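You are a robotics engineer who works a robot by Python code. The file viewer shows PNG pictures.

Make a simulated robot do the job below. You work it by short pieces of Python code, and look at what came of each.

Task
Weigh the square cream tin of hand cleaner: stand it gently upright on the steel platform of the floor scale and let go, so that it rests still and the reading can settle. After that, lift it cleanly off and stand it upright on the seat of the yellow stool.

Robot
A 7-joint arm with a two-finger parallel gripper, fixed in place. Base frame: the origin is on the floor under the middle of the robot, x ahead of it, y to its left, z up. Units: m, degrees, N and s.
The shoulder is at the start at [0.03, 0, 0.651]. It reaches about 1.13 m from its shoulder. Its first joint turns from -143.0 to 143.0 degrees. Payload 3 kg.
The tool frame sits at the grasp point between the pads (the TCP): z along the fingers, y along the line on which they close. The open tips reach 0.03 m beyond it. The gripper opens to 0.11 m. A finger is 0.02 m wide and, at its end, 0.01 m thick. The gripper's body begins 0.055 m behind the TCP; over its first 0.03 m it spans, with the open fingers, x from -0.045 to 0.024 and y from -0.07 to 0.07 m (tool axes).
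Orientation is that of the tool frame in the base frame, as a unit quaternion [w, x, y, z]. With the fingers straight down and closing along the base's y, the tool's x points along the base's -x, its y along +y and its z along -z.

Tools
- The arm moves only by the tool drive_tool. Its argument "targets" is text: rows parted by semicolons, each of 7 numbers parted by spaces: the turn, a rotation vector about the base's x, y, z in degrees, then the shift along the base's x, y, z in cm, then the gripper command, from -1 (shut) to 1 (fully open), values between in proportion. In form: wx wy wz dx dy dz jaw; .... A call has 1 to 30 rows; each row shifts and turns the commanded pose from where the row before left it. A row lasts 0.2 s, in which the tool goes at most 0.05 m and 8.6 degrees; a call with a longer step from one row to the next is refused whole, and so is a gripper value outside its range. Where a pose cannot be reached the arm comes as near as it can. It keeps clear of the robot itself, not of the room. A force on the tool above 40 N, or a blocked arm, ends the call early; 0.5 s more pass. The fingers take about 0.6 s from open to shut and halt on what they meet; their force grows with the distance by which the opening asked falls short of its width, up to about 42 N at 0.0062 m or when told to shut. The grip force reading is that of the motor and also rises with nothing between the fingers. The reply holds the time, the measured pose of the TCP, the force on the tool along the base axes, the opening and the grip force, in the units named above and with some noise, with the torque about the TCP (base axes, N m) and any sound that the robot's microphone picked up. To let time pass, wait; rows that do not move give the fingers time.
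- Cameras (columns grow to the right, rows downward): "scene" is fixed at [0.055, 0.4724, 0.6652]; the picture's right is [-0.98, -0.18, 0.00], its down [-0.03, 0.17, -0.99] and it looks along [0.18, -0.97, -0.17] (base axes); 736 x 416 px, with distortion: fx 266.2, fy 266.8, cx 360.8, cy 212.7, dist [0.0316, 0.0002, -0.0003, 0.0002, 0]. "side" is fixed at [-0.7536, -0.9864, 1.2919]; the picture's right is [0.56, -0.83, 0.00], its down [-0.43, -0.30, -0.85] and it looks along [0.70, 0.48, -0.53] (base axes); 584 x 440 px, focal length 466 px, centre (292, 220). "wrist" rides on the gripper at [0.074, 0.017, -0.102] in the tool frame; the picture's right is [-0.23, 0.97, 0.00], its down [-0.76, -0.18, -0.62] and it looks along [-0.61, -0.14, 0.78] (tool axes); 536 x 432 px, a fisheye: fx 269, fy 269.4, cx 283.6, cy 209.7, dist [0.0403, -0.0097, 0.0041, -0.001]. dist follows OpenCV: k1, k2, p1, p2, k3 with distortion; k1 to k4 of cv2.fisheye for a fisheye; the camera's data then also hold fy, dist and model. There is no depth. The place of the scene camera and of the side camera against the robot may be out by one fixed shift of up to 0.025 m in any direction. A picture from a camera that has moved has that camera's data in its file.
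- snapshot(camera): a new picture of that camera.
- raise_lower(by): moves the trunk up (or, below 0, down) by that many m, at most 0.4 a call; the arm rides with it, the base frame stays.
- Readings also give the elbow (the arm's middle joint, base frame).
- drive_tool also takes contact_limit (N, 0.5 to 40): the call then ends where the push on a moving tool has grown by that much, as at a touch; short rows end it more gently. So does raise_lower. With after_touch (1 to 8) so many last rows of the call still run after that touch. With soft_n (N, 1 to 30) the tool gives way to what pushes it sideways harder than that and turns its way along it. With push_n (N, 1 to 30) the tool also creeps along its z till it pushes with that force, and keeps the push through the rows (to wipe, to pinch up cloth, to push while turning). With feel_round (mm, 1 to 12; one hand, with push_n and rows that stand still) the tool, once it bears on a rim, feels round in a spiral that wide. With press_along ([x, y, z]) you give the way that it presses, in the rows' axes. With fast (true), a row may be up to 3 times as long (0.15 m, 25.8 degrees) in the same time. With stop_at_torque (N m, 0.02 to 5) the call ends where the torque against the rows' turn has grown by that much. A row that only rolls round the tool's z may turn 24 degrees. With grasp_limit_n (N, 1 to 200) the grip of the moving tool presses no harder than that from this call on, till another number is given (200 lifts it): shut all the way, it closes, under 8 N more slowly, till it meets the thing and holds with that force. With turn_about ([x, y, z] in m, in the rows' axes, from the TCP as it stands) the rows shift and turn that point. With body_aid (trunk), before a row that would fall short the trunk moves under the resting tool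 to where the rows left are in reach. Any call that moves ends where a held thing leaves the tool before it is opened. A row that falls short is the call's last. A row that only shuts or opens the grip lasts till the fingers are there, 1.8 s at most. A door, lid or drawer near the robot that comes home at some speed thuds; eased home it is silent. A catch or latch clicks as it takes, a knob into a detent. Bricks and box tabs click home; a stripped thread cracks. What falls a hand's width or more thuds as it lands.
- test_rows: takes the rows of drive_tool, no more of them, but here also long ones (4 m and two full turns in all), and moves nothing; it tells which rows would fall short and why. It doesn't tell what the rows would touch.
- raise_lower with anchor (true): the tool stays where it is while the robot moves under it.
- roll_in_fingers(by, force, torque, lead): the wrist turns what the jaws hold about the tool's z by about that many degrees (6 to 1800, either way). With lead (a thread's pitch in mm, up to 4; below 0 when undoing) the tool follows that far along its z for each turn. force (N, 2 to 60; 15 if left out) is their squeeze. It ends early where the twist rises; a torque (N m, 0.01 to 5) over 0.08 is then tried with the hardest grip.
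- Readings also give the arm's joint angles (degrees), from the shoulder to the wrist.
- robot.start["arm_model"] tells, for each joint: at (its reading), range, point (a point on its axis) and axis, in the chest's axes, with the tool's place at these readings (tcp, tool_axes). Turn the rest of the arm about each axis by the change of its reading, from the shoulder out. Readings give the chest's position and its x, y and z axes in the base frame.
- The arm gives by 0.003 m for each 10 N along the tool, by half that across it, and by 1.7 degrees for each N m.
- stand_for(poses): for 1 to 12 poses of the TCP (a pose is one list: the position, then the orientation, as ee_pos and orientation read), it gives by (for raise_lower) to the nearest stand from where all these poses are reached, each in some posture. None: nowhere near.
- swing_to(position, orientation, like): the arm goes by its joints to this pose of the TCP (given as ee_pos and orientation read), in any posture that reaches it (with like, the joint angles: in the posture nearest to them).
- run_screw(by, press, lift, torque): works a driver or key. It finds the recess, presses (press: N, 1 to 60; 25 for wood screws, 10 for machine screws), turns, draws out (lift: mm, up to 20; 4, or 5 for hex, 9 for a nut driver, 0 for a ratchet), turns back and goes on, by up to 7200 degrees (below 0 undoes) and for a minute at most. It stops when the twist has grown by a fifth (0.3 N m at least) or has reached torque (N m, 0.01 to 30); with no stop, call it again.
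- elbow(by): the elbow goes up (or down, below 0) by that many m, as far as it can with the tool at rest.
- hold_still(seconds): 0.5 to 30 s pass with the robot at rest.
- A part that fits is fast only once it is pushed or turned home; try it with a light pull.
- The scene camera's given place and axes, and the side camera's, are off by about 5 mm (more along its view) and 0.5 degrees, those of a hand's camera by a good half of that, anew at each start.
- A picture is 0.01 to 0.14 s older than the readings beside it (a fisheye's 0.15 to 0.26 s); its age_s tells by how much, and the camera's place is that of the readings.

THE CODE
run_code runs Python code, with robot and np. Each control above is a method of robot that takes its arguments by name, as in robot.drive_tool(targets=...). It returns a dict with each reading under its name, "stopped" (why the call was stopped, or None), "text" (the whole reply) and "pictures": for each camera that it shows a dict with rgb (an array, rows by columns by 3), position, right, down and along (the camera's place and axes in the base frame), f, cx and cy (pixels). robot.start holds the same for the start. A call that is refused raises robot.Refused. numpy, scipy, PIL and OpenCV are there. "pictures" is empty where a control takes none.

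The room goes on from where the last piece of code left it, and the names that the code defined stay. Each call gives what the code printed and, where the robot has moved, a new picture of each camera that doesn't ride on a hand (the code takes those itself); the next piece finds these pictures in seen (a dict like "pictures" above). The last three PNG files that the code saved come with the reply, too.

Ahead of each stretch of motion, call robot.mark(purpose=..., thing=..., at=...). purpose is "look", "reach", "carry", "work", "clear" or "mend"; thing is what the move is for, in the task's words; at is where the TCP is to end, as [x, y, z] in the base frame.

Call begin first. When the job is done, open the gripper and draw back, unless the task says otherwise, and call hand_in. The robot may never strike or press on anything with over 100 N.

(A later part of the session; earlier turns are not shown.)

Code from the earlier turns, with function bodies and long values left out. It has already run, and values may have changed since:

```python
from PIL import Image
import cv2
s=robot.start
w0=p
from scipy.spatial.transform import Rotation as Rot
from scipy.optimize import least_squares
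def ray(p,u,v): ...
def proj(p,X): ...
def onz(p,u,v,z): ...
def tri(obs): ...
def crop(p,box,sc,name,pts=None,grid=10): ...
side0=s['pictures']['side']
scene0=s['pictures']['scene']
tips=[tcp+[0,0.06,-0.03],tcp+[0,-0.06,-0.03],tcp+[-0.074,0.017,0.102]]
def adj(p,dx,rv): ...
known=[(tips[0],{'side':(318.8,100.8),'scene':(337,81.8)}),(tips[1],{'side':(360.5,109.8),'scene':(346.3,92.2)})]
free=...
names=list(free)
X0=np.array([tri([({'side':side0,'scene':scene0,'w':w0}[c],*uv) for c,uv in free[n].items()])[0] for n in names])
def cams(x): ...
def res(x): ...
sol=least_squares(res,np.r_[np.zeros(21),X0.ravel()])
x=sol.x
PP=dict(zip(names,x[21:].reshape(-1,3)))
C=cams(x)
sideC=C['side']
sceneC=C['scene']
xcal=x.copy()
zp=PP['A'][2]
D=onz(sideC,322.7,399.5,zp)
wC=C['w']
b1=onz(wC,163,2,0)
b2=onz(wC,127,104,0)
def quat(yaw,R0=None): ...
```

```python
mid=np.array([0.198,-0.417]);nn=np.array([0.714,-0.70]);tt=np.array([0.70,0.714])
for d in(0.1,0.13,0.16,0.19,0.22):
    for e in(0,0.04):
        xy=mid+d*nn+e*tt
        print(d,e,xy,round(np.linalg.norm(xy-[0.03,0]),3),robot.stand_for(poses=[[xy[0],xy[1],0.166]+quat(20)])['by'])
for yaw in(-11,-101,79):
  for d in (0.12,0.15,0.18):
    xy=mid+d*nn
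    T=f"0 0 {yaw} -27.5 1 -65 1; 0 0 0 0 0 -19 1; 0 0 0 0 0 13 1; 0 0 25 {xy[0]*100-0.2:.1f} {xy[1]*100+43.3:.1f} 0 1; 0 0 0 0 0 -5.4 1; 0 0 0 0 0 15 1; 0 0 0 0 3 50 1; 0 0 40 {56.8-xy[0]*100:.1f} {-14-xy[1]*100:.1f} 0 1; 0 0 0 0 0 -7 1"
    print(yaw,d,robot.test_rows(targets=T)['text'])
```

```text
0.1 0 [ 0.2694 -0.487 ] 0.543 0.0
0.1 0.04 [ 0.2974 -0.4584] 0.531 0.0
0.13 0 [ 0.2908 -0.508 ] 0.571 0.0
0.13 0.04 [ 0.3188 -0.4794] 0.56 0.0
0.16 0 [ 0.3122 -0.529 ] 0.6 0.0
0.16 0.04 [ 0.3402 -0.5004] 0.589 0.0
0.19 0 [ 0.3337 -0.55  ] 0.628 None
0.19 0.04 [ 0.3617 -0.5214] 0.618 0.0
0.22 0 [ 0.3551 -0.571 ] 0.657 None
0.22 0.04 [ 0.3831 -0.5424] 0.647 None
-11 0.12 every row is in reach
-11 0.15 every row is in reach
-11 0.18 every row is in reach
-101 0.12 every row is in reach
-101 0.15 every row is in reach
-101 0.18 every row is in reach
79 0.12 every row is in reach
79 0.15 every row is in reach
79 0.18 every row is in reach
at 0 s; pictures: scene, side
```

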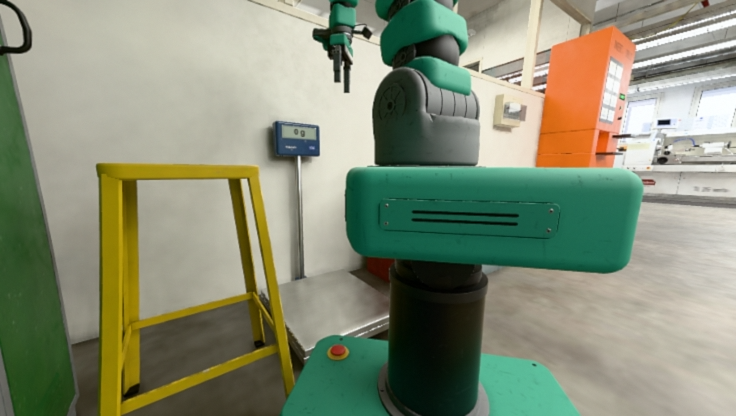

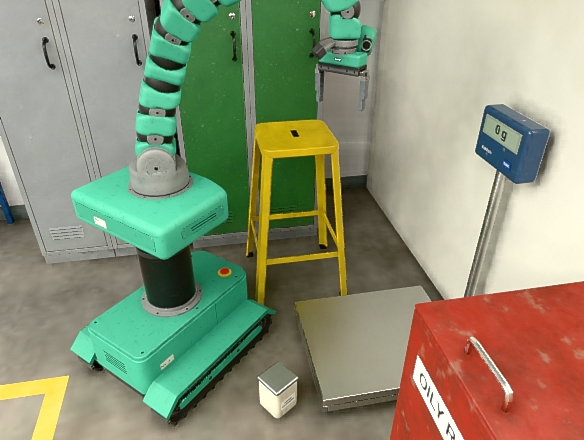

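```python
from math import comb
def bez(P,n=400):
    P=np.array(P,float);k=len(P)-1;t=np.linspace(0,1,n)[:,None]
    return sum(comb(k,i)*t**i*(1-t)**(k-i)*P[i] for i in range(k+1))
def profile(L,vmax=0.046,up=3,dn=4):
    n=2
    while True:
        w=np.array([min(1,(i+1)/(up+1),(n-i)/(dn+1)) for i in range(n)]);w=w/w.sum()
        if (w*L).max()<=vmax: return np.r_[0,np.cumsum(w)]
        n+=1
def Rof(r):
    q=r['orientation'];return Rot.from_quat([q[1],q[2],q[3],q[0]])
def Rdown(yaw): return Rot.from_euler('z',yaw,degrees=True)*Rot.from_quat([0,1,0,0])
def mkrows(curve,rv=(0,0,0),jaw=1,vmax=0.046,up=3,dn=4,turn_by=1.0):
    sl=np.r_[0,np.cumsum(np.linalg.norm(np.diff(curve,axis=0),axis=1))]
    f=profile(sl[-1],vmax,up,dn)
    pts=np.stack([np.interp(f*sl[-1],sl,curve[:,i]) for i in range(3)],1)
    g=np.clip(f/turn_by,0,1)
    return [list(np.array(rv)*(g[i+1]-g[i]))+list((pts[i+1]-pts[i])*100)+[jaw] for i in range(len(f)-1)]
def txt(rows): return '; '.join(' '.join(f'{v:.3f}' for v in r) for r in rows)
p0=np.array(s['ee_pos']);pre=np.array([0.002,-0.433,0.225])
rows=mkrows(bez([p0,[0.12,-0.46,0.72],[0.002,-0.435,0.48],pre]),rv=(0,0,-11),turn_by=0.8)
print(len(rows),robot.test_rows(targets=txt(rows))['text'])
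robot.mark(purpose='reach',thing='square cream tin of hand cleaner',at=[0.002,-0.433,0.092])
r=robot.drive_tool(targets=txt(rows));print(r['text'])
w=robot.snapshot(camera='wrist');w1=w['pictures']['wrist']
Image.fromarray(w1['rgb']).resize((1072,864),Image.LANCZOS).save('w1.png')
```

```text
21 every row is in reach
t: 5.3
ee_pos: [0.0004, -0.4313, 0.227]
orientation: [0.0, 0.094, 0.996, 0.001]
contact_force: [0.5, -0.7, 0.0]
ft_torque: [-0.01, 0.01, 0.02]
finger_gap: 0.1097
finger_force: 0.1
joint angles: [109.9, 29.1, -15.9, 23.8, -28.5, -1.1, -38.9]
elbow: [0.0093, -0.4404, 0.7043]
joints allow a turn about the tool's z of: [360.0, -280.0]
trunk travel left (down, up): [-0.029, 0.461]
chest position: [0.0003, -0.0003, 0.734]
chest axes: [[1.0, 0.0, 0.0], [0.0, 1.0, 0.0001], [0.0, -0.0001, 1.0]]
at 5 s; pictures: scene, side, w1.png
```

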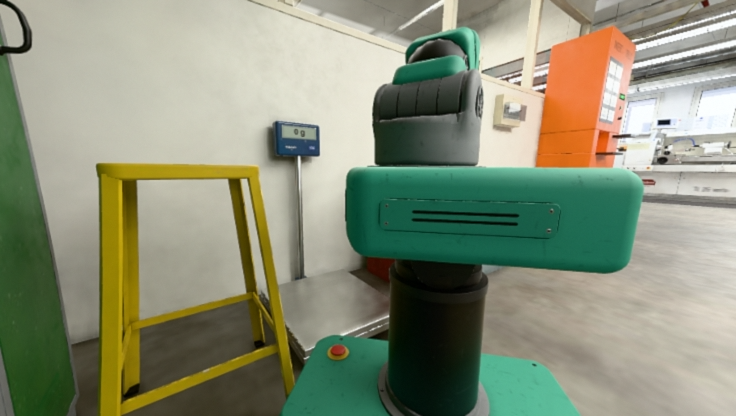

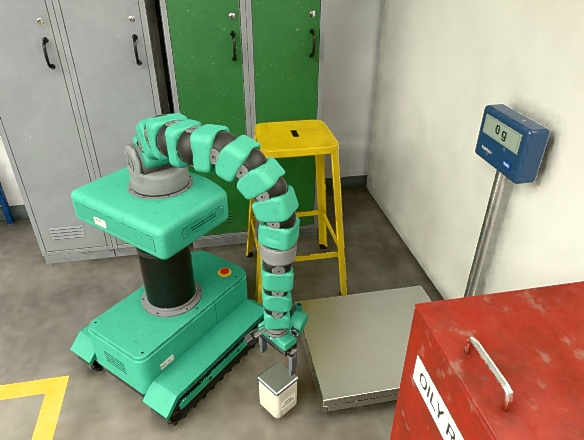

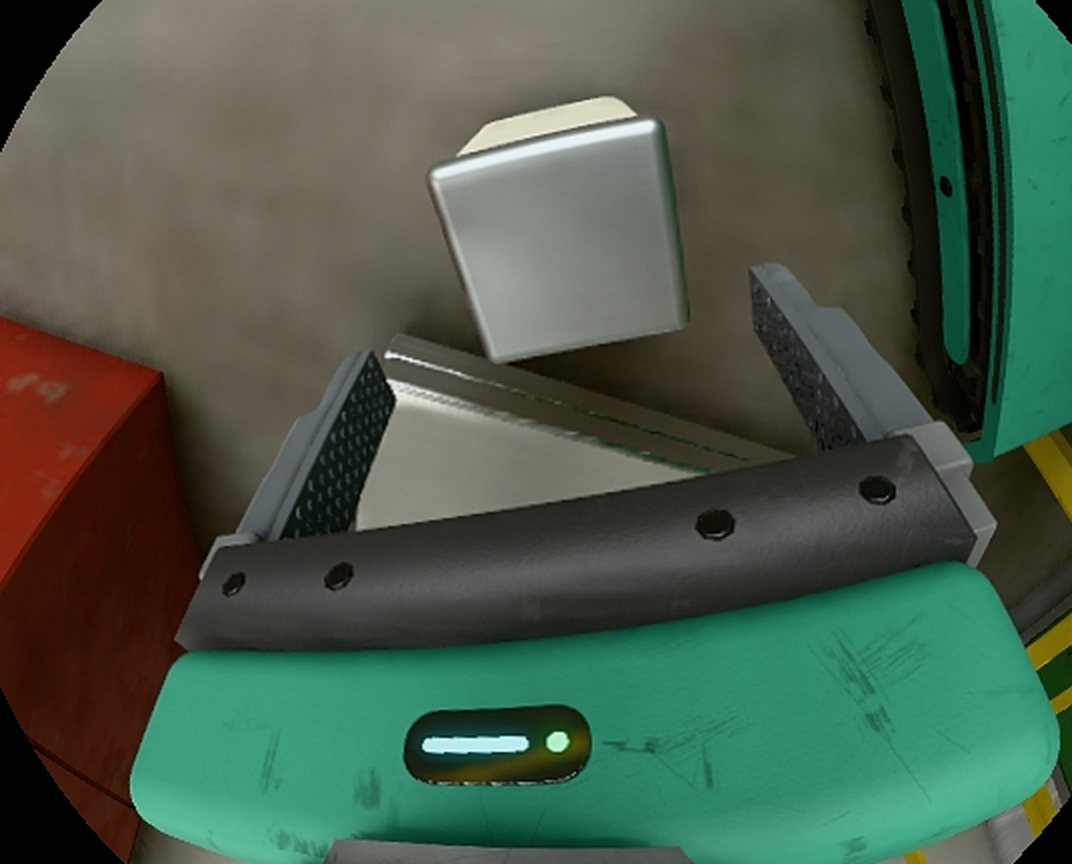

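```python
R1=Rof(r);t1=np.array(r['ee_pos'])
ft=[t1+R1.apply([sx*0.01,sy*0.055,0.03]) for sx in(1,-1) for sy in(1,-1)]
crop(w1,(165,35,410,215),5,'a.png',pts=proj(w1,ft))
cw=[(213.5,84),(331,58),(344.5,162),(245.5,182)]
for z in (0.115,0.12,0.125,0.13,0.135):
    c=[onz(w1,u,v,z) for u,v in cw]
    print(z,np.mean(c,0),[float(np.linalg.norm(c[i]-c[(i+1)%4]).round(4)) for i in range(4)],[float(np.degrees(np.arctan2(*(c[i]-c[(i+1)%4])[1::-1])).round(1)) for i in range(4)])
cs=[(276,393),(256.6,376.3),(277.8,360.5),(297.8,376.3)]
for a,b in zip(cw,cs): print(tri([(w1,*a),(sideC,*b)]))
print('bottom edge',[R1.inv().apply(onz(w1,*uv,0)-t1) for uv in[(248,59.5),(300,48.5)]])
sd=adj(seen['side'],xcal[0:3]+xcal[3:6],xcal[6:9])
crop(sd,(240,300,320,425),8,'b.png',pts=proj(sd,ft))
```

```text
0.115 [ 0.0047 -0.4337  0.115 ] [0.0932, 0.0932, 0.0941, 0.0952] [-101.9, 168.1, 79.4, -12.4]
0.12 [ 0.003  -0.4329  0.12  ] [0.091, 0.091, 0.0919, 0.093] [-101.9, 168.1, 79.4, -12.4]
0.125 [ 0.0013 -0.4322  0.125 ] [0.0889, 0.0888, 0.0897, 0.0908] [-101.9, 168.1, 79.4, -12.4]
0.13 [-0.0005 -0.4314  0.13  ] [0.0867, 0.0867, 0.0875, 0.0886] [-101.9, 168.1, 79.4, -12.4]
0.135 [-0.0022 -0.4307  0.135 ] [0.0845, 0.0845, 0.0853, 0.0863] [-101.9, 168.1, 79.4, -12.4]
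(array([-0.0511, -0.4658,  0.129 ]), [0.0012843206358328176, 0.0012843206358330395])
(array([-0.0329, -0.38  ,  0.1254]), [0.0009693671691351606, 0.0009693671691352669])
(array([ 0.0544, -0.3976,  0.1241]), [0.0003656635439204026, 0.0003656635439203603])
(array([ 0.0365, -0.485 ,  0.1273]), [0.0006914428200773829, 0.0006914428200773814])
bottom edge [array([ 0.044 , -0.0326,  0.2269]), array([0.0423, 0.0287, 0.2271])]
at 5 s; pictures: a.png, b.png
```

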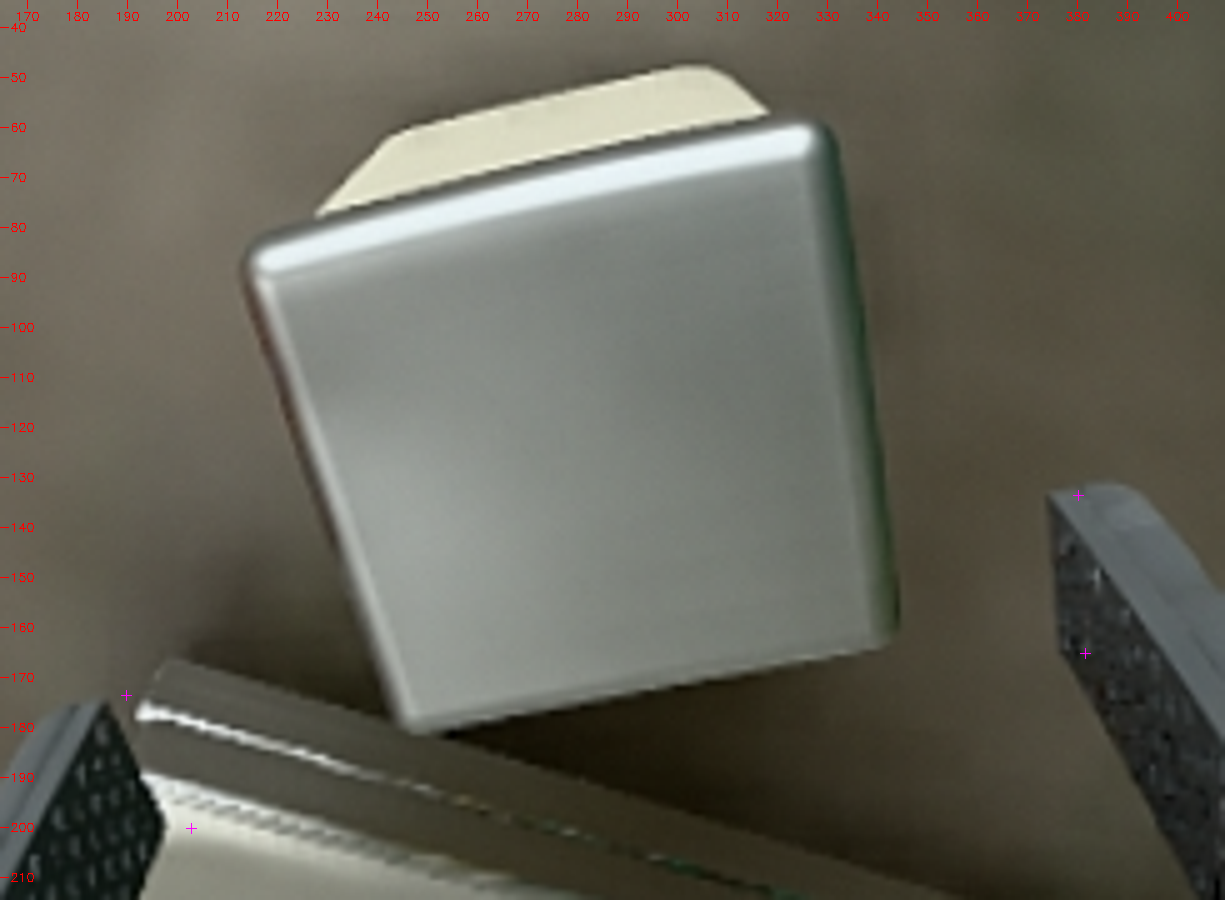

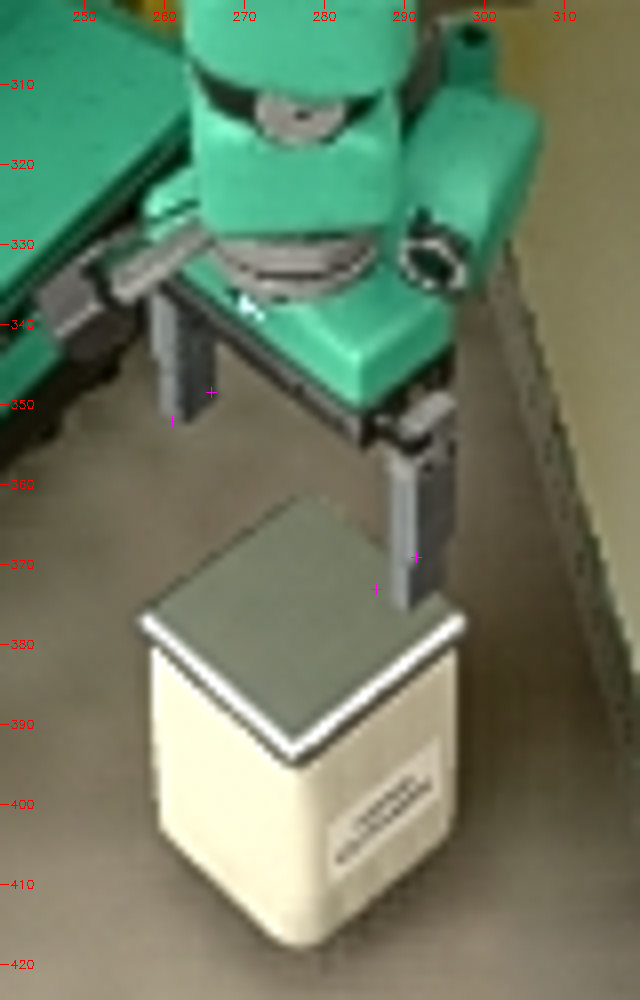

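```python
g=np.array([0.0015,-0.4293,0.089])
rv=(Rdown(-11.6)*R1.inv()).as_rotvec(degrees=True)
rows=mkrows(bez([t1,[g[0],g[1],0.19],[g[0],g[1],0.15],g]),rv=rv,vmax=0.03,up=1,dn=3,turn_by=0.4)
robot.mark(purpose='reach',thing='square cream tin of hand cleaner',at=g.tolist())
r=robot.drive_tool(targets=txt(rows));print(r['text'])
if r['stopped'] is None and np.linalg.norm(np.array(r['ee_pos'])-g)<0.005 and np.linalg.norm(r['contact_force'])<3:
    r=robot.drive_tool(targets="0 0 0 0 0 0 -1");print(r['text'])
w=robot.snapshot(camera='wrist');w2=w['pictures']['wrist']
Image.fromarray(w2['rgb']).resize((1072,864),Image.LANCZOS).save('w2.png')
crop(robot.snapshot(camera='side')['pictures']['side'],(240,325,320,425),8,'b.png')
```

```text
t: 7.6
ee_pos: [0.0043, -0.4292, 0.0888]
orientation: [0.0, 0.102, 0.995, -0.001]
contact_force: [0.8, 0.3, -1.3]
ft_torque: [-0.01, -0.03, 0.02]
finger_gap: 0.1097
finger_force: 0.1
joint angles: [111.1, 37.4, -10.5, 16.9, -79.0, 2.6, -1.0]
elbow: [-0.0232, -0.4238, 0.5641]
joints allow a turn about the tool's z of: [360.0, -250.0]
trunk travel left (down, up): [-0.029, 0.461]
chest position: [0.0002, -0.0002, 0.7336]
chest axes: [[1.0, 0.0, 0.0], [0.0, 1.0, 0.0001], [0.0, -0.0001, 1.0]]
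t: 8.6
ee_pos: [0.0044, -0.4292, 0.0887]
orientation: [0.0, 0.102, 0.995, -0.001]
contact_force: [0.2, 1.3, -0.2]
mean force: [0.06, 0.74, 0.85]
ft_torque: [-0.1, 0.07, 0.04]
finger_gap: 0.09
finger_force: 42.3
joint angles: [111.2, 37.4, -10.6, 16.9, -78.9, 2.7, -1.0]
elbow: [-0.0232, -0.4238, 0.5641]
joints allow a turn about the tool's z of: [360.0, -250.0]
trunk travel left (down, up): [-0.029, 0.461]
chest position: [0.0003, -0.0003, 0.7335]
chest axes: [[1.0, 0.0, 0.0], [0.0, 1.0, 0.0001], [0.0, -0.0001, 1.0]]
at 9 s; pictures: scene, side, w2.png, b.png
```

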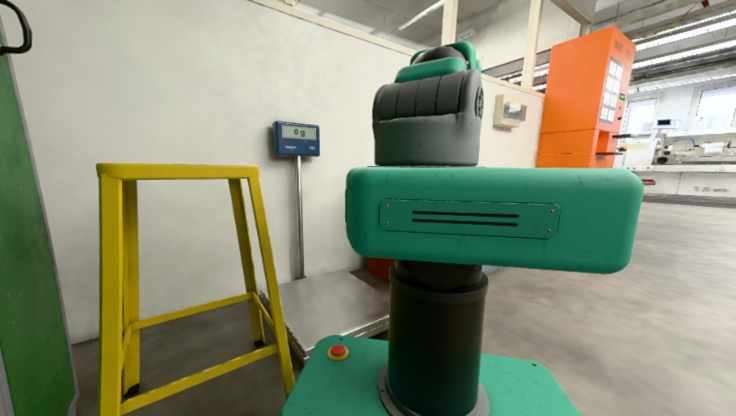

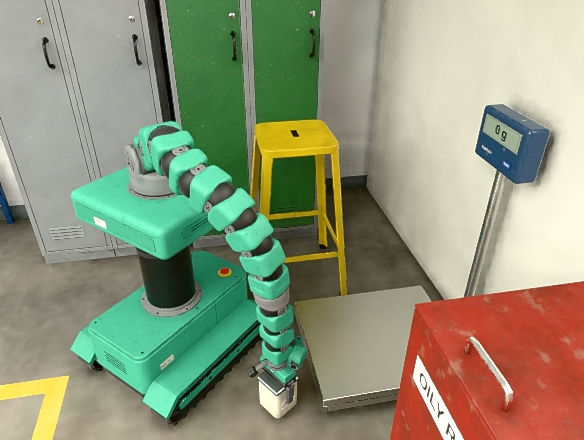

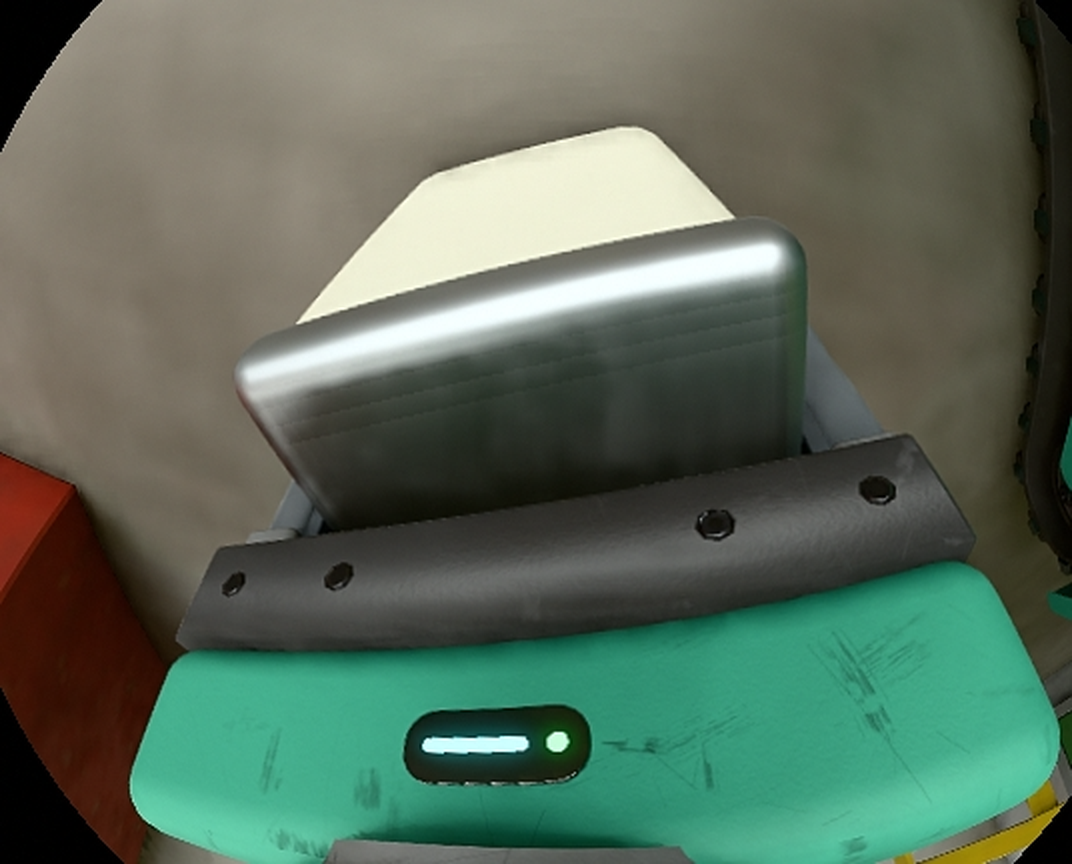

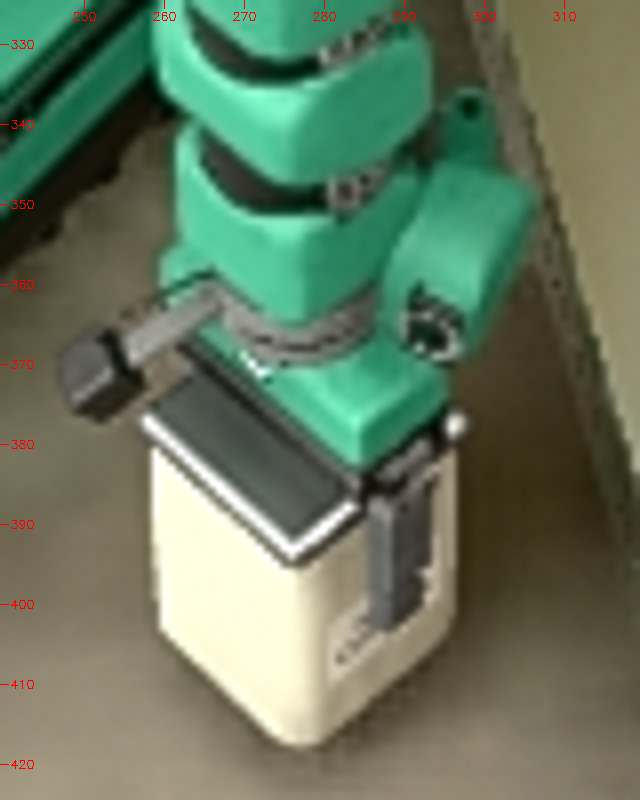

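```python
t2=np.array(r['ee_pos']);hb=t2[2]
P1=np.array([0.319,-0.508,0.076+hb+0.016])
cv=bez([t2,[t2[0],t2[1],0.22],[t2[0],t2[1],0.27],[0.17,-0.47,0.25],[P1[0],P1[1],0.27],P1])
for q in cv[::25]: print(q, 'edge',round(float((q[:2]-mid)@nn+0.063),3),'clear',round(q[2]-hb-0.076,3))
rows=mkrows(cv,jaw=-1,vmax=0.036,up=3,dn=5)
tr=robot.test_rows(targets=txt(rows+[[0,0,0,0,0,-2.5,-1]]))['text'];print(len(rows),tr)
if 'every row' in tr:
    robot.mark(purpose='carry',thing='square cream tin of hand cleaner, to the steel platform of the floor scale',at=[0.319,-0.508,0.076+hb])
    r=robot.drive_tool(targets=txt(rows));print(r['text'])
    w3=robot.snapshot(camera='wrist')['pictures']['wrist']
    Image.fromarray(w3['rgb']).resize((1072,864),Image.LANCZOS).save('w3.png')
    crop(robot.snapshot(camera='side')['pictures']['side'],(300,250,400,370),8,'b.png')
    crop(robot.snapshot(camera='scene')['pictures']['scene'],(290,240,390,340),8,'c.png')
```

```text
[ 0.0044 -0.4292  0.0887] edge -0.067 clear -0.076
[ 0.0048 -0.4293  0.1267] edge -0.066 clear -0.038
[ 0.0072 -0.4299  0.1585] edge -0.064 clear -0.006
[ 0.0133 -0.4314  0.1847] edge -0.059 clear 0.02
[ 0.024  -0.434   0.2055] edge -0.049 clear 0.041
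[ 0.0398 -0.438   0.2217] edge -0.035 clear 0.057
[ 0.0606 -0.4431  0.2338] edge -0.017 clear 0.069
[ 0.0862 -0.4495  0.2422] edge 0.006 clear 0.078
[ 0.1158 -0.4569  0.2476] edge 0.032 clear 0.083
[ 0.1482 -0.465   0.2501] edge 0.061 clear 0.085
[ 0.1821 -0.4735  0.2502] edge 0.091 clear 0.085
[ 0.216  -0.482   0.2477] edge 0.121 clear 0.083
[ 0.2481 -0.4901  0.2424] edge 0.15 clear 0.078
[ 0.2764 -0.4972  0.234 ] edge 0.175 clear 0.069
[ 0.299  -0.5029  0.2215] edge 0.195 clear 0.057
[ 0.3139 -0.5067  0.2039] edge 0.209 clear 0.039
18 would fall short: row 10, 11, 12, 13, 14, 15, 16, 17, 18, 19 (row 10: joint 5 at its end (1 is at the shoulder); short by 0.008 m and 0.0 degrees; another posture of the arm reaches the last pose; with body_aid the robot looks for a place from which the rows are in reach)
at 9 s; pictures: scene, side
```

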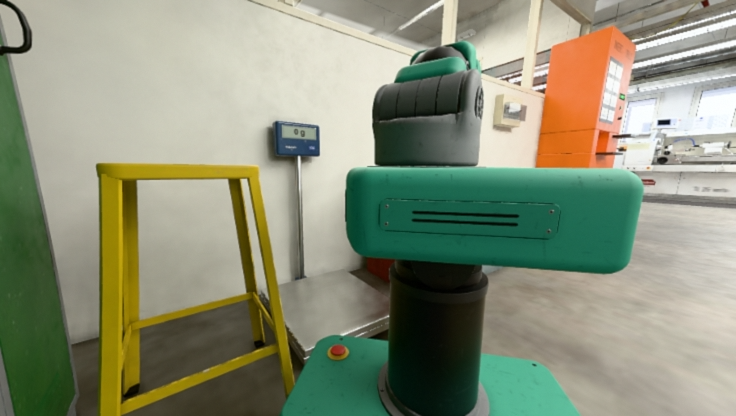

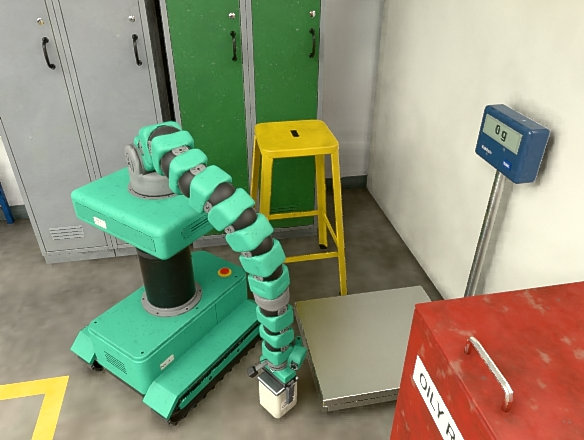

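```python
def arc(P1,h1,h2,h3,h4,midxy,lead=(0,0)):
    return bez([t2,[t2[0],t2[1],h1],[t2[0]+lead[0],t2[1]+lead[1],h2],[midxy[0],midxy[1],h3],[P1[0],P1[1],h4],P1])
def minclear(cv):
    e=(cv[:,:2]-mid)@nn+0.063; m=(e>-0.015)&(e<0.13)
    return round(float((cv[m,2]-hb-0.076).min()),3)
cands={}
for nm,a in {'low':(0.18,0.22,0.21,0.22,(0.17,-0.47),(0,0)),'lowout':(0.18,0.22,0.21,0.22,(0.17,-0.53),(0,-0.04)),
  'out':(0.2,0.25,0.23,0.24,(0.15,-0.54),(0,-0.06)),'out2':(0.17,0.27,0.23,0.24,(0.13,-0.55),(-0.02,-0.09)),
  'high':(0.25,0.35,0.35,0.3,(0.17,-0.47),(0,0))}.items():
    for yw in(0,30):
        cv=arc(P1,*a);rows=mkrows(cv,rv=(0,0,yw),jaw=-1,vmax=0.034,up=3,dn=5)
        cands[nm,yw]=rows
        print(nm,yw,len(rows),minclear(cv),robot.test_rows(targets=txt(rows+[[0,0,0,0,0,-2.5,-1]]))['text'][:200])
```

```text
low 0 17 0.03 every row is in reach
low 30 17 0.03 every row is in reach
lowout 0 17 0.023 every row is in reach
lowout 30 17 0.023 every row is in reach
out 0 18 0.041 every row is in reach
out 30 18 0.041 every row is in reach
out2 0 18 0.037 every row is in reach
out2 30 18 0.037 every row is in reach
high 0 21 0.13 would fall short: row 15, 16, 17, 18, 19, 20, 21, 22 (row 15: joint 5 at its end (1 is at the shoulder); short by 0.033 m and 0.0 degrees; another posture of the arm reaches the last pose; with body_a
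high 30 21 0.13 would fall short: row 15, 16, 17, 18, 19, 20, 21, 22 (row 15: joint 5 at its end (1 is at the shoulder); short by 0.032 m and 2.0 degrees; another posture of the arm reaches the last pose; with body_a
at 9 s; pictures: scene, side
```

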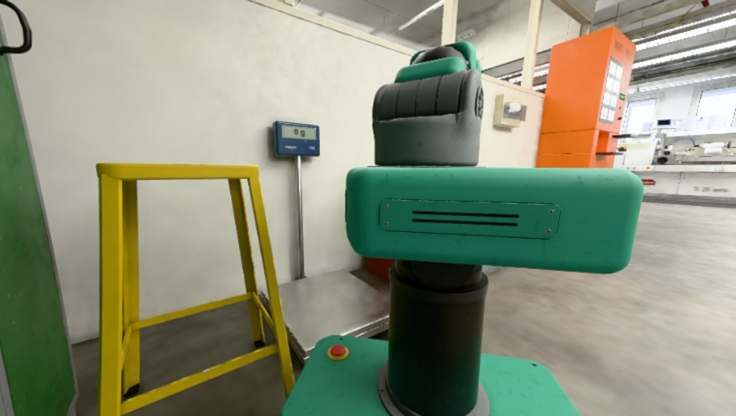

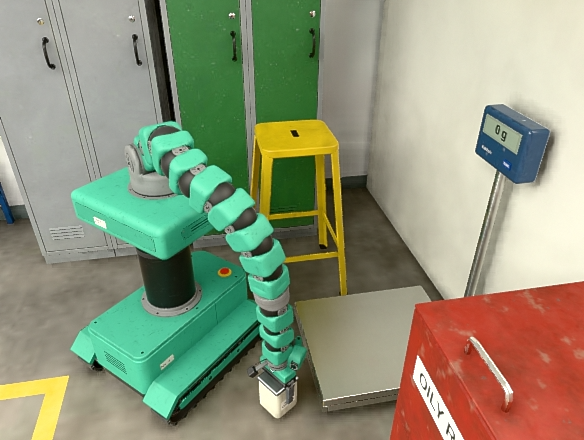

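```python
rows=cands['out',0]
tail="; 0 0 0 0 0 -2 -1; 0 0 0 0 0 25 -1; 0 0 0 0 5 40 -1; 0 0 0 24 34 0 -1; 0 0 0 0 0 -8 -1"
tr=robot.test_rows(targets=txt(rows)+tail)['text'];print(len(rows),tr)
if 'every row' in tr:
    robot.mark(purpose='carry',thing='square cream tin of hand cleaner, to the steel platform of the floor scale',at=[0.319,-0.508,0.076+hb])
    r=robot.drive_tool(targets=txt(rows));print(r['text'])
    w3=robot.snapshot(camera='wrist')['pictures']['wrist']
    Image.fromarray(w3['rgb']).resize((1072,864),Image.LANCZOS).save('w3.png')
    sd3=robot.snapshot(camera='side')['pictures']['side'];sc3=robot.snapshot(camera='scene')['pictures']['scene']
    crop(sd3,(300,250,400,370),8,'b.png')
    crop(sc3,(290,240,390,340),8,'c.png')
```

```text
18 would fall short: row 20, 21, 22, 23 (row 20: joint 3, 5 at its end (1 is at the shoulder); short by 0.098 m and 0.0 degrees; another posture of the arm reaches the last pose; with body_aid the robot looks for a place from which the rows are in reach)
at 9 s; pictures: scene, side
```

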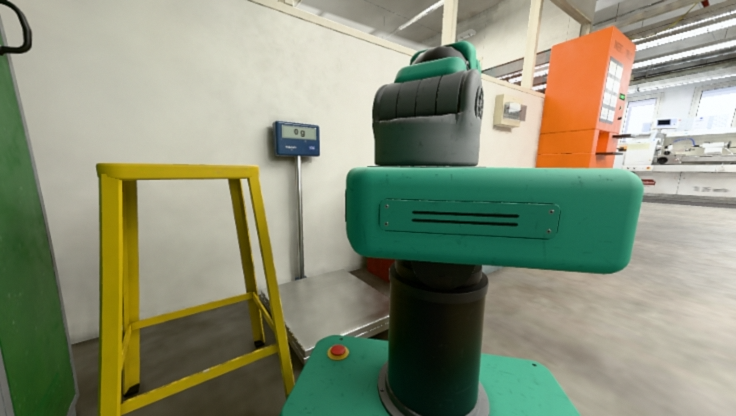

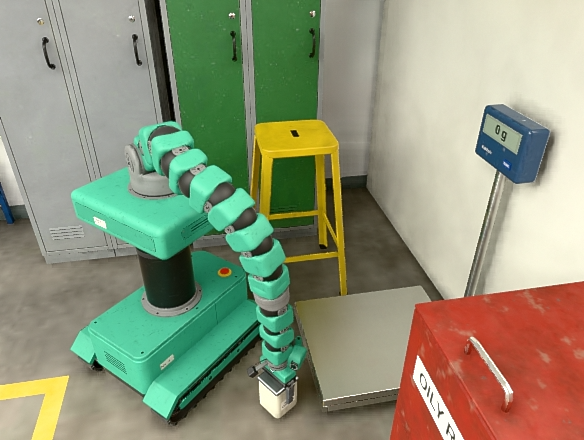

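```python
def Rx(a):c,s_=np.cos(a),np.sin(a);return np.array([[1,0,0],[0,c,-s_],[0,s_,c]])
def Ry(a):c,s_=np.cos(a),np.sin(a);return np.array([[c,0,s_],[0,1,0],[-s_,0,c]])
def Rz(a):c,s_=np.cos(a),np.sin(a);return np.array([[c,-s_,0],[s_,c,0],[0,0,1]])
def fk(q,par,full=False):
    q=np.radians(q);R=Rz(-q[0]);p=np.array([0.03,0,0.6505]);ax=[[] for _ in range(7)];ax[0].append((p.copy(),np.array([0,0,-1.])))
    p=p+R@[par[0],0,par[1]];pts=[p.copy()]
    seq=[(1,'y')]*3+[(2,'x')]*2+[(3,'y')]*4+[(4,'z')]+[(5,'y')]*3+[(6,'z')]
    for (j,a),l in zip(seq,par[2:]):
        ax[j].append((p.copy(),R[:,'xyz'.index(a)].copy()))
        R=R@{'x':Rx,'y':Ry,'z':Rz}[a](q[j]);p=p+R[:,2]*l;pts.append(p.copy())
    if full:return p,R,ax,np.array(pts)
    return p,R
def jac(q,par):
    p,R,ax,_=fk(q,par,True)
    return p,R,np.array([np.r_[sum(np.cross(a,p-o) for o,a in L),sum(a for o,a in L)] for L in ax]).T
am=s['arm_model'];ch=np.array(s['chest position'])
par0=np.r_[0,0.13,[0.085]*8,0.05,0.05,0.05,0.05,0.05,0.135]
p,R,J=jac(am['at'],par0);print(p,R,J[3:].T,np.array(am['axis']))
data=[(am['at'],[0.2777,-0.4423,0.9269]),([109.9,29.1,-15.9,23.8,-28.5,-1.1,-38.9],[0.0004,-0.4313,0.227]),([111.15,37.4,-10.55,16.9,-78.95,2.65,-1.0],[0.0044,-0.4292,0.0887])]
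def rs(par):
    o=[]
    for q,t in data:o+=list((fk(q,par)[0]-t)/.002)
    p,R,J=jac(am['at'],par)
    for j in range(7):
        o+=list((J[:3,j]-np.cross(am['axis'][j],np.array(am['tcp'])-am['point'][j]))/.003)
    o+=list((par-par0)/.03)
    return np.array(o)
so=least_squares(rs,par0);par=so.x;print(par,so.fun.round(1))
for q,t in data: print(fk(q,par,True)[3][6:9],fk(q,par)[1][:,1:].T)
```

```text
[ 0.2573 -0.4329  1.0907] [[-1.      0.0001  0.0002]
 [ 0.0001  1.     -0.    ]
 [-0.0002 -0.     -1.    ]] [[ 0.      0.     -1.    ]
 [ 2.0379  2.2015  0.    ]
 [ 1.3886 -1.2854 -0.6478]
 [ 2.8738  2.369   1.4592]
 [ 0.5917 -0.7961  0.127 ]
 [ 2.4076  1.7898  0.0004]
 [ 0.0002 -0.     -1.    ]] [[ 0.0003 -0.0001 -1.    ]
 [ 2.0379  2.2016  0.0004]
 [ 1.3889 -1.2855 -0.6471]
 [ 2.8731  2.3697  1.4594]
 [ 0.5919 -0.7959  0.1272]
 [ 2.4073  1.7902  0.0005]
 [ 0.0002  0.     -1.    ]]
[ 0.0776  0.3608 -0.264   0.0169  0.1851  0.0894 -0.0616  0.3456  0.0987
 -0.2234 -0.0821 -0.0821  0.995  -0.7876  0.2173  0.3023] [  5.1  -2.7  -9.6   8.5 -15.5  11.2   4.2  19.9  -2.1  -2.3  -3.3   0.
  10.5  -9.8  24.    2.    3.4  -2.2  12.4  -5.3 -15.6  10.4   7.7   0.
 -13.2  17.8 -18.6  -0.   -0.   -0.    2.6   7.7 -11.6  -2.3   3.3   0.1
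  -4.9   8.7   0.5 -10.3  -4.4  -4.4  31.5 -27.9   5.6   5.6]
[[ 0.1737 -0.2996  1.2307]
 [ 0.2053 -0.3734  1.2882]
 [ 0.0996 -0.1945  1.206 ]] [[ 0.0001  1.     -0.    ]
 [ 0.0002 -0.     -1.    ]]
[[ 0.0236 -0.4839  0.6732]
 [ 0.0362 -0.5522  0.6031]
 [ 0.0248 -0.4731  0.8117]] [[ 0.1868  0.9824  0.0011]
 [ 0.0026  0.0006 -1.    ]]
[[-0.0018 -0.3961  0.515 ]
 [ 0.0077 -0.4535  0.4352]
 [-0.0193 -0.382   0.6452]] [[ 0.2019  0.9794 -0.0003]
 [ 0.0003 -0.0004 -1.    ]]
at 9 s; pictures: none, as the robot has not moved
```

```python
par0=np.r_[0,0.085,[0.072]*9,0.06,0.06,0.06,0.06,0.135]
def rs(par):
    o=[]
    for q,t in data:o+=list((fk(q,par)[0]-t)/.003)
    p,R,ax,_=fk(am['at'],par,True)
    for j in range(7): o+=list((ax[j][-1][0]-ch-am['point'][j])/.0005)
    o+=list((par-par0)/.005)
    return np.array(o)
so=least_squares(rs,par0);par=so.x;print(par,np.abs(so.fun).max())
for q,t in data: print(fk(q,par)[0]-t,fk(q,par,True)[3][7:10].ravel())
rng=np.array(am['range'])
def ik3(P,yaw,q3,q0):
    Rt=Rdown(yaw).as_matrix()
    def f(v):
        q=np.r_[v[:2],q3,v[2:]];p,R=fk(q,par)
        return np.r_[(p-P)*10,Rot.from_matrix(R@Rt.T).as_rotvec()]
    o=least_squares(f,np.r_[q0[:2],q0[3:]]);return np.r_[o.x[:2],q3,o.x[2:]].round(1),round(o.cost,6)
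for P in([0.004,-0.429,0.089],[0.004,-0.429,0.15],[0.004,-0.429,0.21],[0.03,-0.47,0.2],[0.15,-0.5,0.22],[0.319,-0.508,0.165],[0.319,-0.508,0.3],[0.319,-0.508,0.45],[0.319,-0.508,0.8],[0.568,-0.11,0.745]):
    print(P)
    for q3 in(-20,-10,-1,10):print('   ',*ik3(np.array(P),-11.6,q3,np.array([90,30,q3,20,-60*np.sign(-q3),5,0.])))
```

```text
[0.0003 0.0853 0.0719 0.0718 0.0724 0.0715 0.0722 0.0719 0.0718 0.072
 0.072  0.0643 0.0702 0.0728 0.0601 0.1361] 2.5597178556934663
[0.0003 0.0012 0.0007] [ 0.1021 -0.1926  1.1713  0.1361 -0.2502  1.1977  0.1787 -0.3075  1.2069]
[ 0.0016 -0.0004 -0.0009] [ 0.0048 -0.4157  0.7686  0.0085 -0.4411  0.7014  0.006  -0.4379  0.6295]
[-0.0008 -0.0001  0.0006] [-0.0332 -0.3998  0.6308 -0.0245 -0.4229  0.5631 -0.0148 -0.4251  0.4918]
[0.004, -0.429, 0.089]
    [129.7  39.3 -20.   15.1 -67.6   6.4 -15.2] 0.0
    [110.1  37.4 -10.   17.  -80.1   2.5   0.1] 0.0
    [  95.1   36.9   -1.    17.5 -134.9    0.3   53.3] 0.0
    [  76.8   37.4   10.    17.    80.1    2.5 -163.9] 0.0
[0.004, -0.429, 0.15]
    [121.8  34.3 -20.   19.3 -72.2   2.9   1.1] 0.0
    [ 106.8   33.5  -10.    20.7 -126.3    1.5   50.9] 0.0
    [  94.8   33.3   -1.    21.1 -175.4    1.4   94.2] 0.0
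    [ 80.2  33.5  10.   20.7 -53.7  -1.5 -34.7] 0.0
[0.004, -0.429, 0.21]
    [ 115.5   30.1  -20.    22.7 -166.8    0.4  102.9] 0.0
    [ 103.9   30.   -10.    23.7 -180.5    1.6  108.2] 0.0
    [  94.5   29.9   -1.    24.  -180.1    1.9   99.2] 0.0
    [ 83.   30.   10.   23.7   0.5  -1.6 -91.9] 0.0
[0.03, -0.47, 0.2]
    [ 115.4   31.5  -20.    19.5 -199.9   -2.9  135.8] 0.0
    [ 102.    31.   -10.    20.9 -195.6   -1.3  125.2] 0.0
    [ 91.2  30.9  -1.   21.2  -2.3   0.8 -75.3] 0.0
    [  78.    31.    10.    20.9   15.6    1.3 -102. ] 0.0
[0.15, -0.5, 0.22]
    [102.9  31.4 -20.   17.3  -9.    5.9 -42.8] 0.0
    [ 89.   30.7 -10.   18.9  -3.3   4.2 -54.2] 0.0
    [ 77.7  30.5  -1.   19.3  -0.3   3.7 -63.8] 0.0
    [ 64.   30.7  10.   18.9   3.3   4.2 -75.6] 0.0
[0.319, -0.508, 0.165]
    [ 94.2  39.4 -20.    6.9 -26.3  14.4 -26.3] 0.0
    [ 76.3  36.5 -10.   10.  -12.3  10.8 -35.4] 0.0
    [ 61.9  35.8  -1.   10.9  -1.2   9.8 -47.4] 0.0
    [ 44.4  36.5  10.   10.   12.3  10.8 -62.1] 0.0
[0.319, -0.508, 0.3]
    [ 86.3  29.  -20.   15.    3.4  10.8 -37.7] 0.0
    [ 72.7  28.4 -10.   16.8   3.6   9.2 -44.4] 0.0
    [ 61.6  28.2  -1.   17.3   0.4   8.8 -48.4] 0.0
    [ 48.   28.4  10.   16.8  -3.6   9.2 -53.2] 0.0
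[0.319, -0.508, 0.45]
    [ 81.4  21.1 -20.   19.   27.7  12.9 -55.2] 0.0
    [ 70.4  21.2 -10.   20.2  15.4  11.6 -53.4] 0.0
    [ 61.4  21.3  -1.   20.6   1.6  11.2 -49.3] 0.0
    [ 50.3  21.2  10.   20.2 -15.4  11.6 -44.1] 0.0
[0.319, -0.508, 0.8]
    [ 88.3  10.6 -20.   14.   33.2  28.6 -55.6] 0.0
    [ 73.6  11.4 -10.   15.8  16.6  27.1 -53. ] 0.0
    [ 61.7  11.7  -1.   16.3   1.7  26.5 -49.2] 0.0
    [ 47.2  11.4  10.   15.8 -16.6  27.1 -44.5] 0.0
[0.568, -0.11, 0.745]
    [ 33.8   9.3 -20.   19.2  36.6  24.1 -13.4] 0.0
    [ 22.2  10.3 -10.   20.4  18.6  22.3  -7.5] 0.0
    [  12.6   10.5   -1.    20.8 -178.1  -21.7  179.3] 0.0
    [  0.9  10.3  10.   20.4 -18.6  22.3   7.6] 0.0
at 9 s; pictures: none, as the robot has not moved
```

```python
def sim(rows,q0,lam=0.02,sub=4):
    q=np.array(q0,float);p,R=fk(q,par);P=p.copy();Rt=Rot.from_matrix(R);out=[]
    for rw in rows:
        for k in range(sub):
            P=P+np.array(rw[3:6])/100/sub;Rt=Rot.from_rotvec(np.array(rw[:3])/sub,degrees=True)*Rt
            for it in range(3):
                p,R,J=jac(q,par);e=np.r_[P-p,(Rt*Rot.from_matrix(R).inv()).as_rotvec()]
                q=q+np.degrees(J.T@np.linalg.solve(J@J.T+lam**2*np.eye(6),e))
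        out.append(q.copy())
    return np.array(out)
plat=np.array([PP['A'][:2],PP['B'][:2],PP['C'][:2],[0.040,-0.573]],np.float32)
sq=np.array([Rz(np.radians(-11.6))[:2,:2]@v for a in np.linspace(-.045,.045,7) for v in([a,.045],[a,-.045],[.045,a],[-.045,a])])
def clr(cv):
    o=[]
    for q in cv[:300:4]:
        d=max(0,min(-cv2.pointPolygonTest(plat*1000,tuple(map(float,(q[:2]+v)*1000)),True)/1000 for v in sq))
        o.append(np.hypot(d,max(0,q[2]-hb-0.076)))
    return round(min(o),3)
qn=r['joint angles']
cands={}
for nm,cp in {'a':[[0.003,-0.44,0.13],[-0.005,-0.51,0.24],[0.15,-0.55,0.25],[0.319,-0.508,0.24]],
              'b':[[0.0,-0.455,0.14],[-0.01,-0.53,0.25],[0.15,-0.56,0.24],[0.319,-0.508,0.24]],
              'c':[[0.0,-0.47,0.15],[-0.02,-0.55,0.25],[0.15,-0.57,0.24],[0.319,-0.508,0.24]]}.items():
    cv=bez([t2]+cp+[P1]);rows=mkrows(cv,jaw=-1,vmax=0.034,up=3,dn=5);cands[nm]=rows
    Q=sim(rows,qn)
    print(nm,len(rows),clr(cv),robot.test_rows(targets=txt(rows)+tail)['text'][:150]);print(Q[:,4].round(0),Q[:,5].round(1),Q[-1].round(1))
```

```text
a 17 0.018 every row is in reach
[-79. -77. -70. -39. -25. -17. -14. -12. -12. -13. -15. -17. -19. -21.
 -22. -24. -24.] [ 2.6  2.1  0.9  2.3  3.8  5.3  6.6  7.7  8.7  9.7 10.7 11.6 12.5 13.1
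 13.6 13.8 13.9] [ 94.4  38.1 -20.6   8.  -24.1  13.9 -25.7]
b 18 0.017 every row is in reach
[-78. -75. -58. -38. -26. -20. -16. -15. -15. -15. -16. -18. -20. -21.
 -23. -25. -26. -27.] [ 2.4  1.6  1.6  3.1  4.7  6.1  7.4  8.5  9.4 10.3 11.1 11.9 12.8 13.5
 14.1 14.5 14.7 14.7] [ 97.3  38.8 -22.1   7.4 -26.6  14.7 -24.9]
c 18 0.015 every row is in reach
[-77. -70. -51. -35. -26. -20. -18. -16. -16. -17. -18. -20. -21. -23.
 -25. -27. -28. -28.] [ 2.3  1.3  2.5  4.1  5.8  7.4  8.7  9.7 10.6 11.4 12.1 12.9 13.6 14.3
 14.8 15.1 15.3 15.3] [ 99.3  39.4 -23.1   6.8 -28.4  15.3 -24.5]
at 9 s; pictures: scene, side
```

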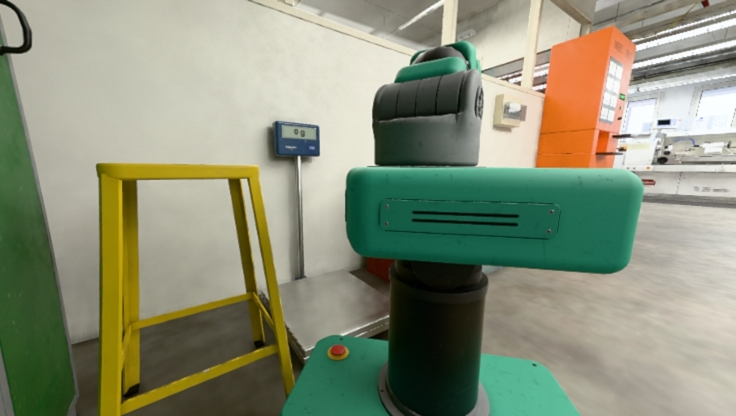

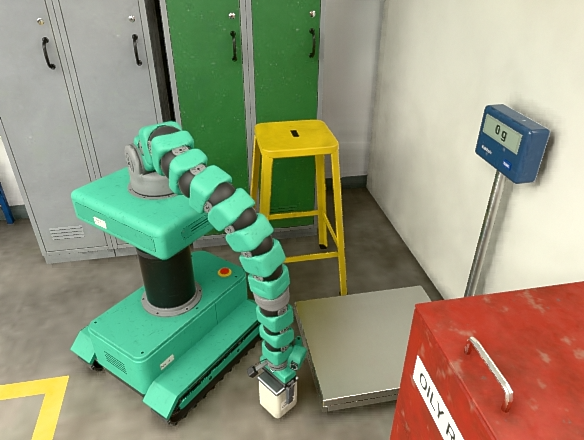

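```python
for nm,cp in {'d':[[-0.005,-0.455,0.15],[-0.035,-0.54,0.29],[0.15,-0.56,0.26],[0.319,-0.508,0.25]],
              'e':[[-0.008,-0.46,0.16],[-0.04,-0.53,0.28],[0.15,-0.55,0.26],[0.319,-0.508,0.25]],
              'f':[[-0.004,-0.45,0.15],[-0.03,-0.53,0.29],[0.15,-0.55,0.26],[0.319,-0.508,0.25]]}.items():
    cv=bez([t2]+cp+[P1]);rows=mkrows(cv,jaw=-1,vmax=0.034,up=4,dn=5);cands[nm]=rows
    Q=sim(rows,qn)
    print(nm,len(rows),clr(cv),robot.test_rows(targets=txt(rows)+tail)['text'][:150]);print(Q[:,4].round(0),Q[:,5].round(1),Q[-1].round(1))
    print(' nearest link to bin corner',min(np.linalg.norm(fk(q,par,True)[3][:,:2]-[-0.016,-0.805],axis=1).min() for q in Q))
```

```text
d 19 0.031 every row is in reach
[-78. -77. -72. -48. -29. -18. -12.  -9.  -8.  -8. -10. -11. -14. -16.
 -19. -21. -23. -24. -24.] [ 2.5  2.   1.1  1.8  3.4  5.   6.5  7.8  8.7  9.5 10.2 10.9 11.6 12.3
 12.9 13.4 13.8 14.  14. ] [ 94.8  38.2 -20.8   7.9 -24.5  14.  -25.5]
 nearest link to bin corner 0.29918429650368744
e 19 0.035 every row is in reach
[-78. -77. -72. -50. -30. -17. -11.  -8.  -7.  -8.  -9. -11. -13. -16.
 -18. -20. -22. -23. -24.] [ 2.5  2.   1.1  1.7  3.1  4.7  6.2  7.3  8.2  9.   9.7 10.4 11.1 11.9
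 12.6 13.2 13.6 13.8 13.9] [ 94.2  38.  -20.5   8.1 -23.9  13.9 -25.7]
 nearest link to bin corner 0.30342763096970116
f 19 0.034 every row is in reach
[-79. -77. -75. -59. -31. -17. -10.  -7.  -6.  -6.  -8.  -9. -12. -14.
 -17. -19. -21. -22. -23.] [ 2.6  2.2  1.4  1.   2.7  4.3  5.8  7.   7.9  8.7  9.4 10.1 10.8 11.6
 12.3 12.8 13.2 13.4 13.5] [ 92.8  37.7 -19.8   8.4 -22.8  13.5 -26.2]
 nearest link to bin corner 0.30659077914104155
at 9 s; pictures: scene, side
```

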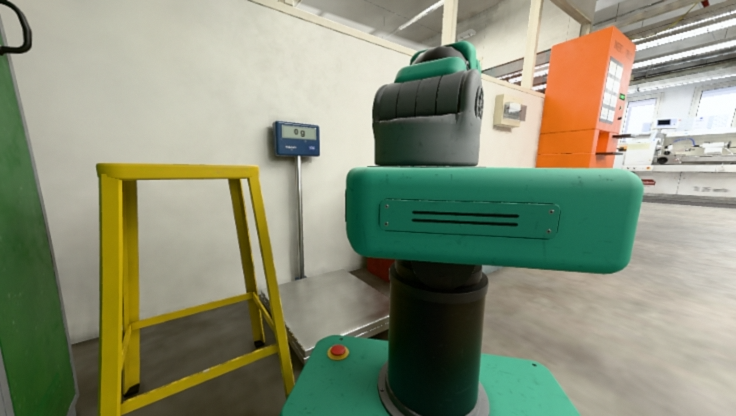

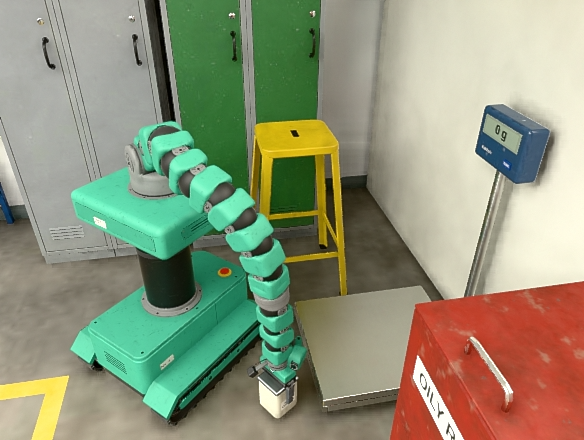

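```python
P1=np.array([0.319,-0.508,0.076+hb+0.019])
cv=bez([t2]+[[-0.008,-0.46,0.16],[-0.04,-0.535,0.28],[0.15,-0.55,0.26],[0.319,-0.508,0.25]]+[P1]);rows=mkrows(cv,jaw=-1,vmax=0.034,up=4,dn=5)
tr=robot.test_rows(targets=txt(rows)+tail)['text'];print(len(rows),clr(cv),tr)
if 'every row' in tr:
    robot.mark(purpose='carry',thing='square cream tin of hand cleaner, to the steel platform of the floor scale',at=[0.319,-0.508,0.076+hb])
    r=robot.drive_tool(targets=txt(rows));print(r['text'])
    w3=robot.snapshot(camera='wrist')['pictures']['wrist']
    Image.fromarray(w3['rgb']).resize((1072,864),Image.LANCZOS).save('w3.png')
    sd3=robot.snapshot(camera='side')['pictures']['side'];sc3=robot.snapshot(camera='scene')['pictures']['scene']
    crop(sd3,(300,250,400,370),8,'b.png')
    crop(sc3,(290,240,390,340),8,'c.png')
```

```text
19 0.034 every row is in reach
t: 12.9
ee_pos: [0.3169, -0.5069, 0.1833]
orientation: [0.0, 0.102, 0.995, -0.001]
contact_force: [-0.2, -0.7, -7.6]
ft_torque: [0.0, 0.0, -0.02]
finger_gap: 0.09
finger_force: 41.8
joint angles: [81.6, 35.6, -13.5, 10.7, -14.0, 11.0, -32.0]
elbow: [0.2333, -0.4291, 0.6282]
joints allow a turn about the tool's z of: [240.0, -140.0]
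trunk travel left (down, up): [-0.029, 0.461]
chest position: [0.0004, -0.0005, 0.7323]
chest axes: [[1.0, 0.0, -0.0006], [0.0, 1.0, 0.0004], [0.0006, -0.0004, 1.0]]
at 13 s; pictures: scene, side, w3.png, b.png, c.png
```

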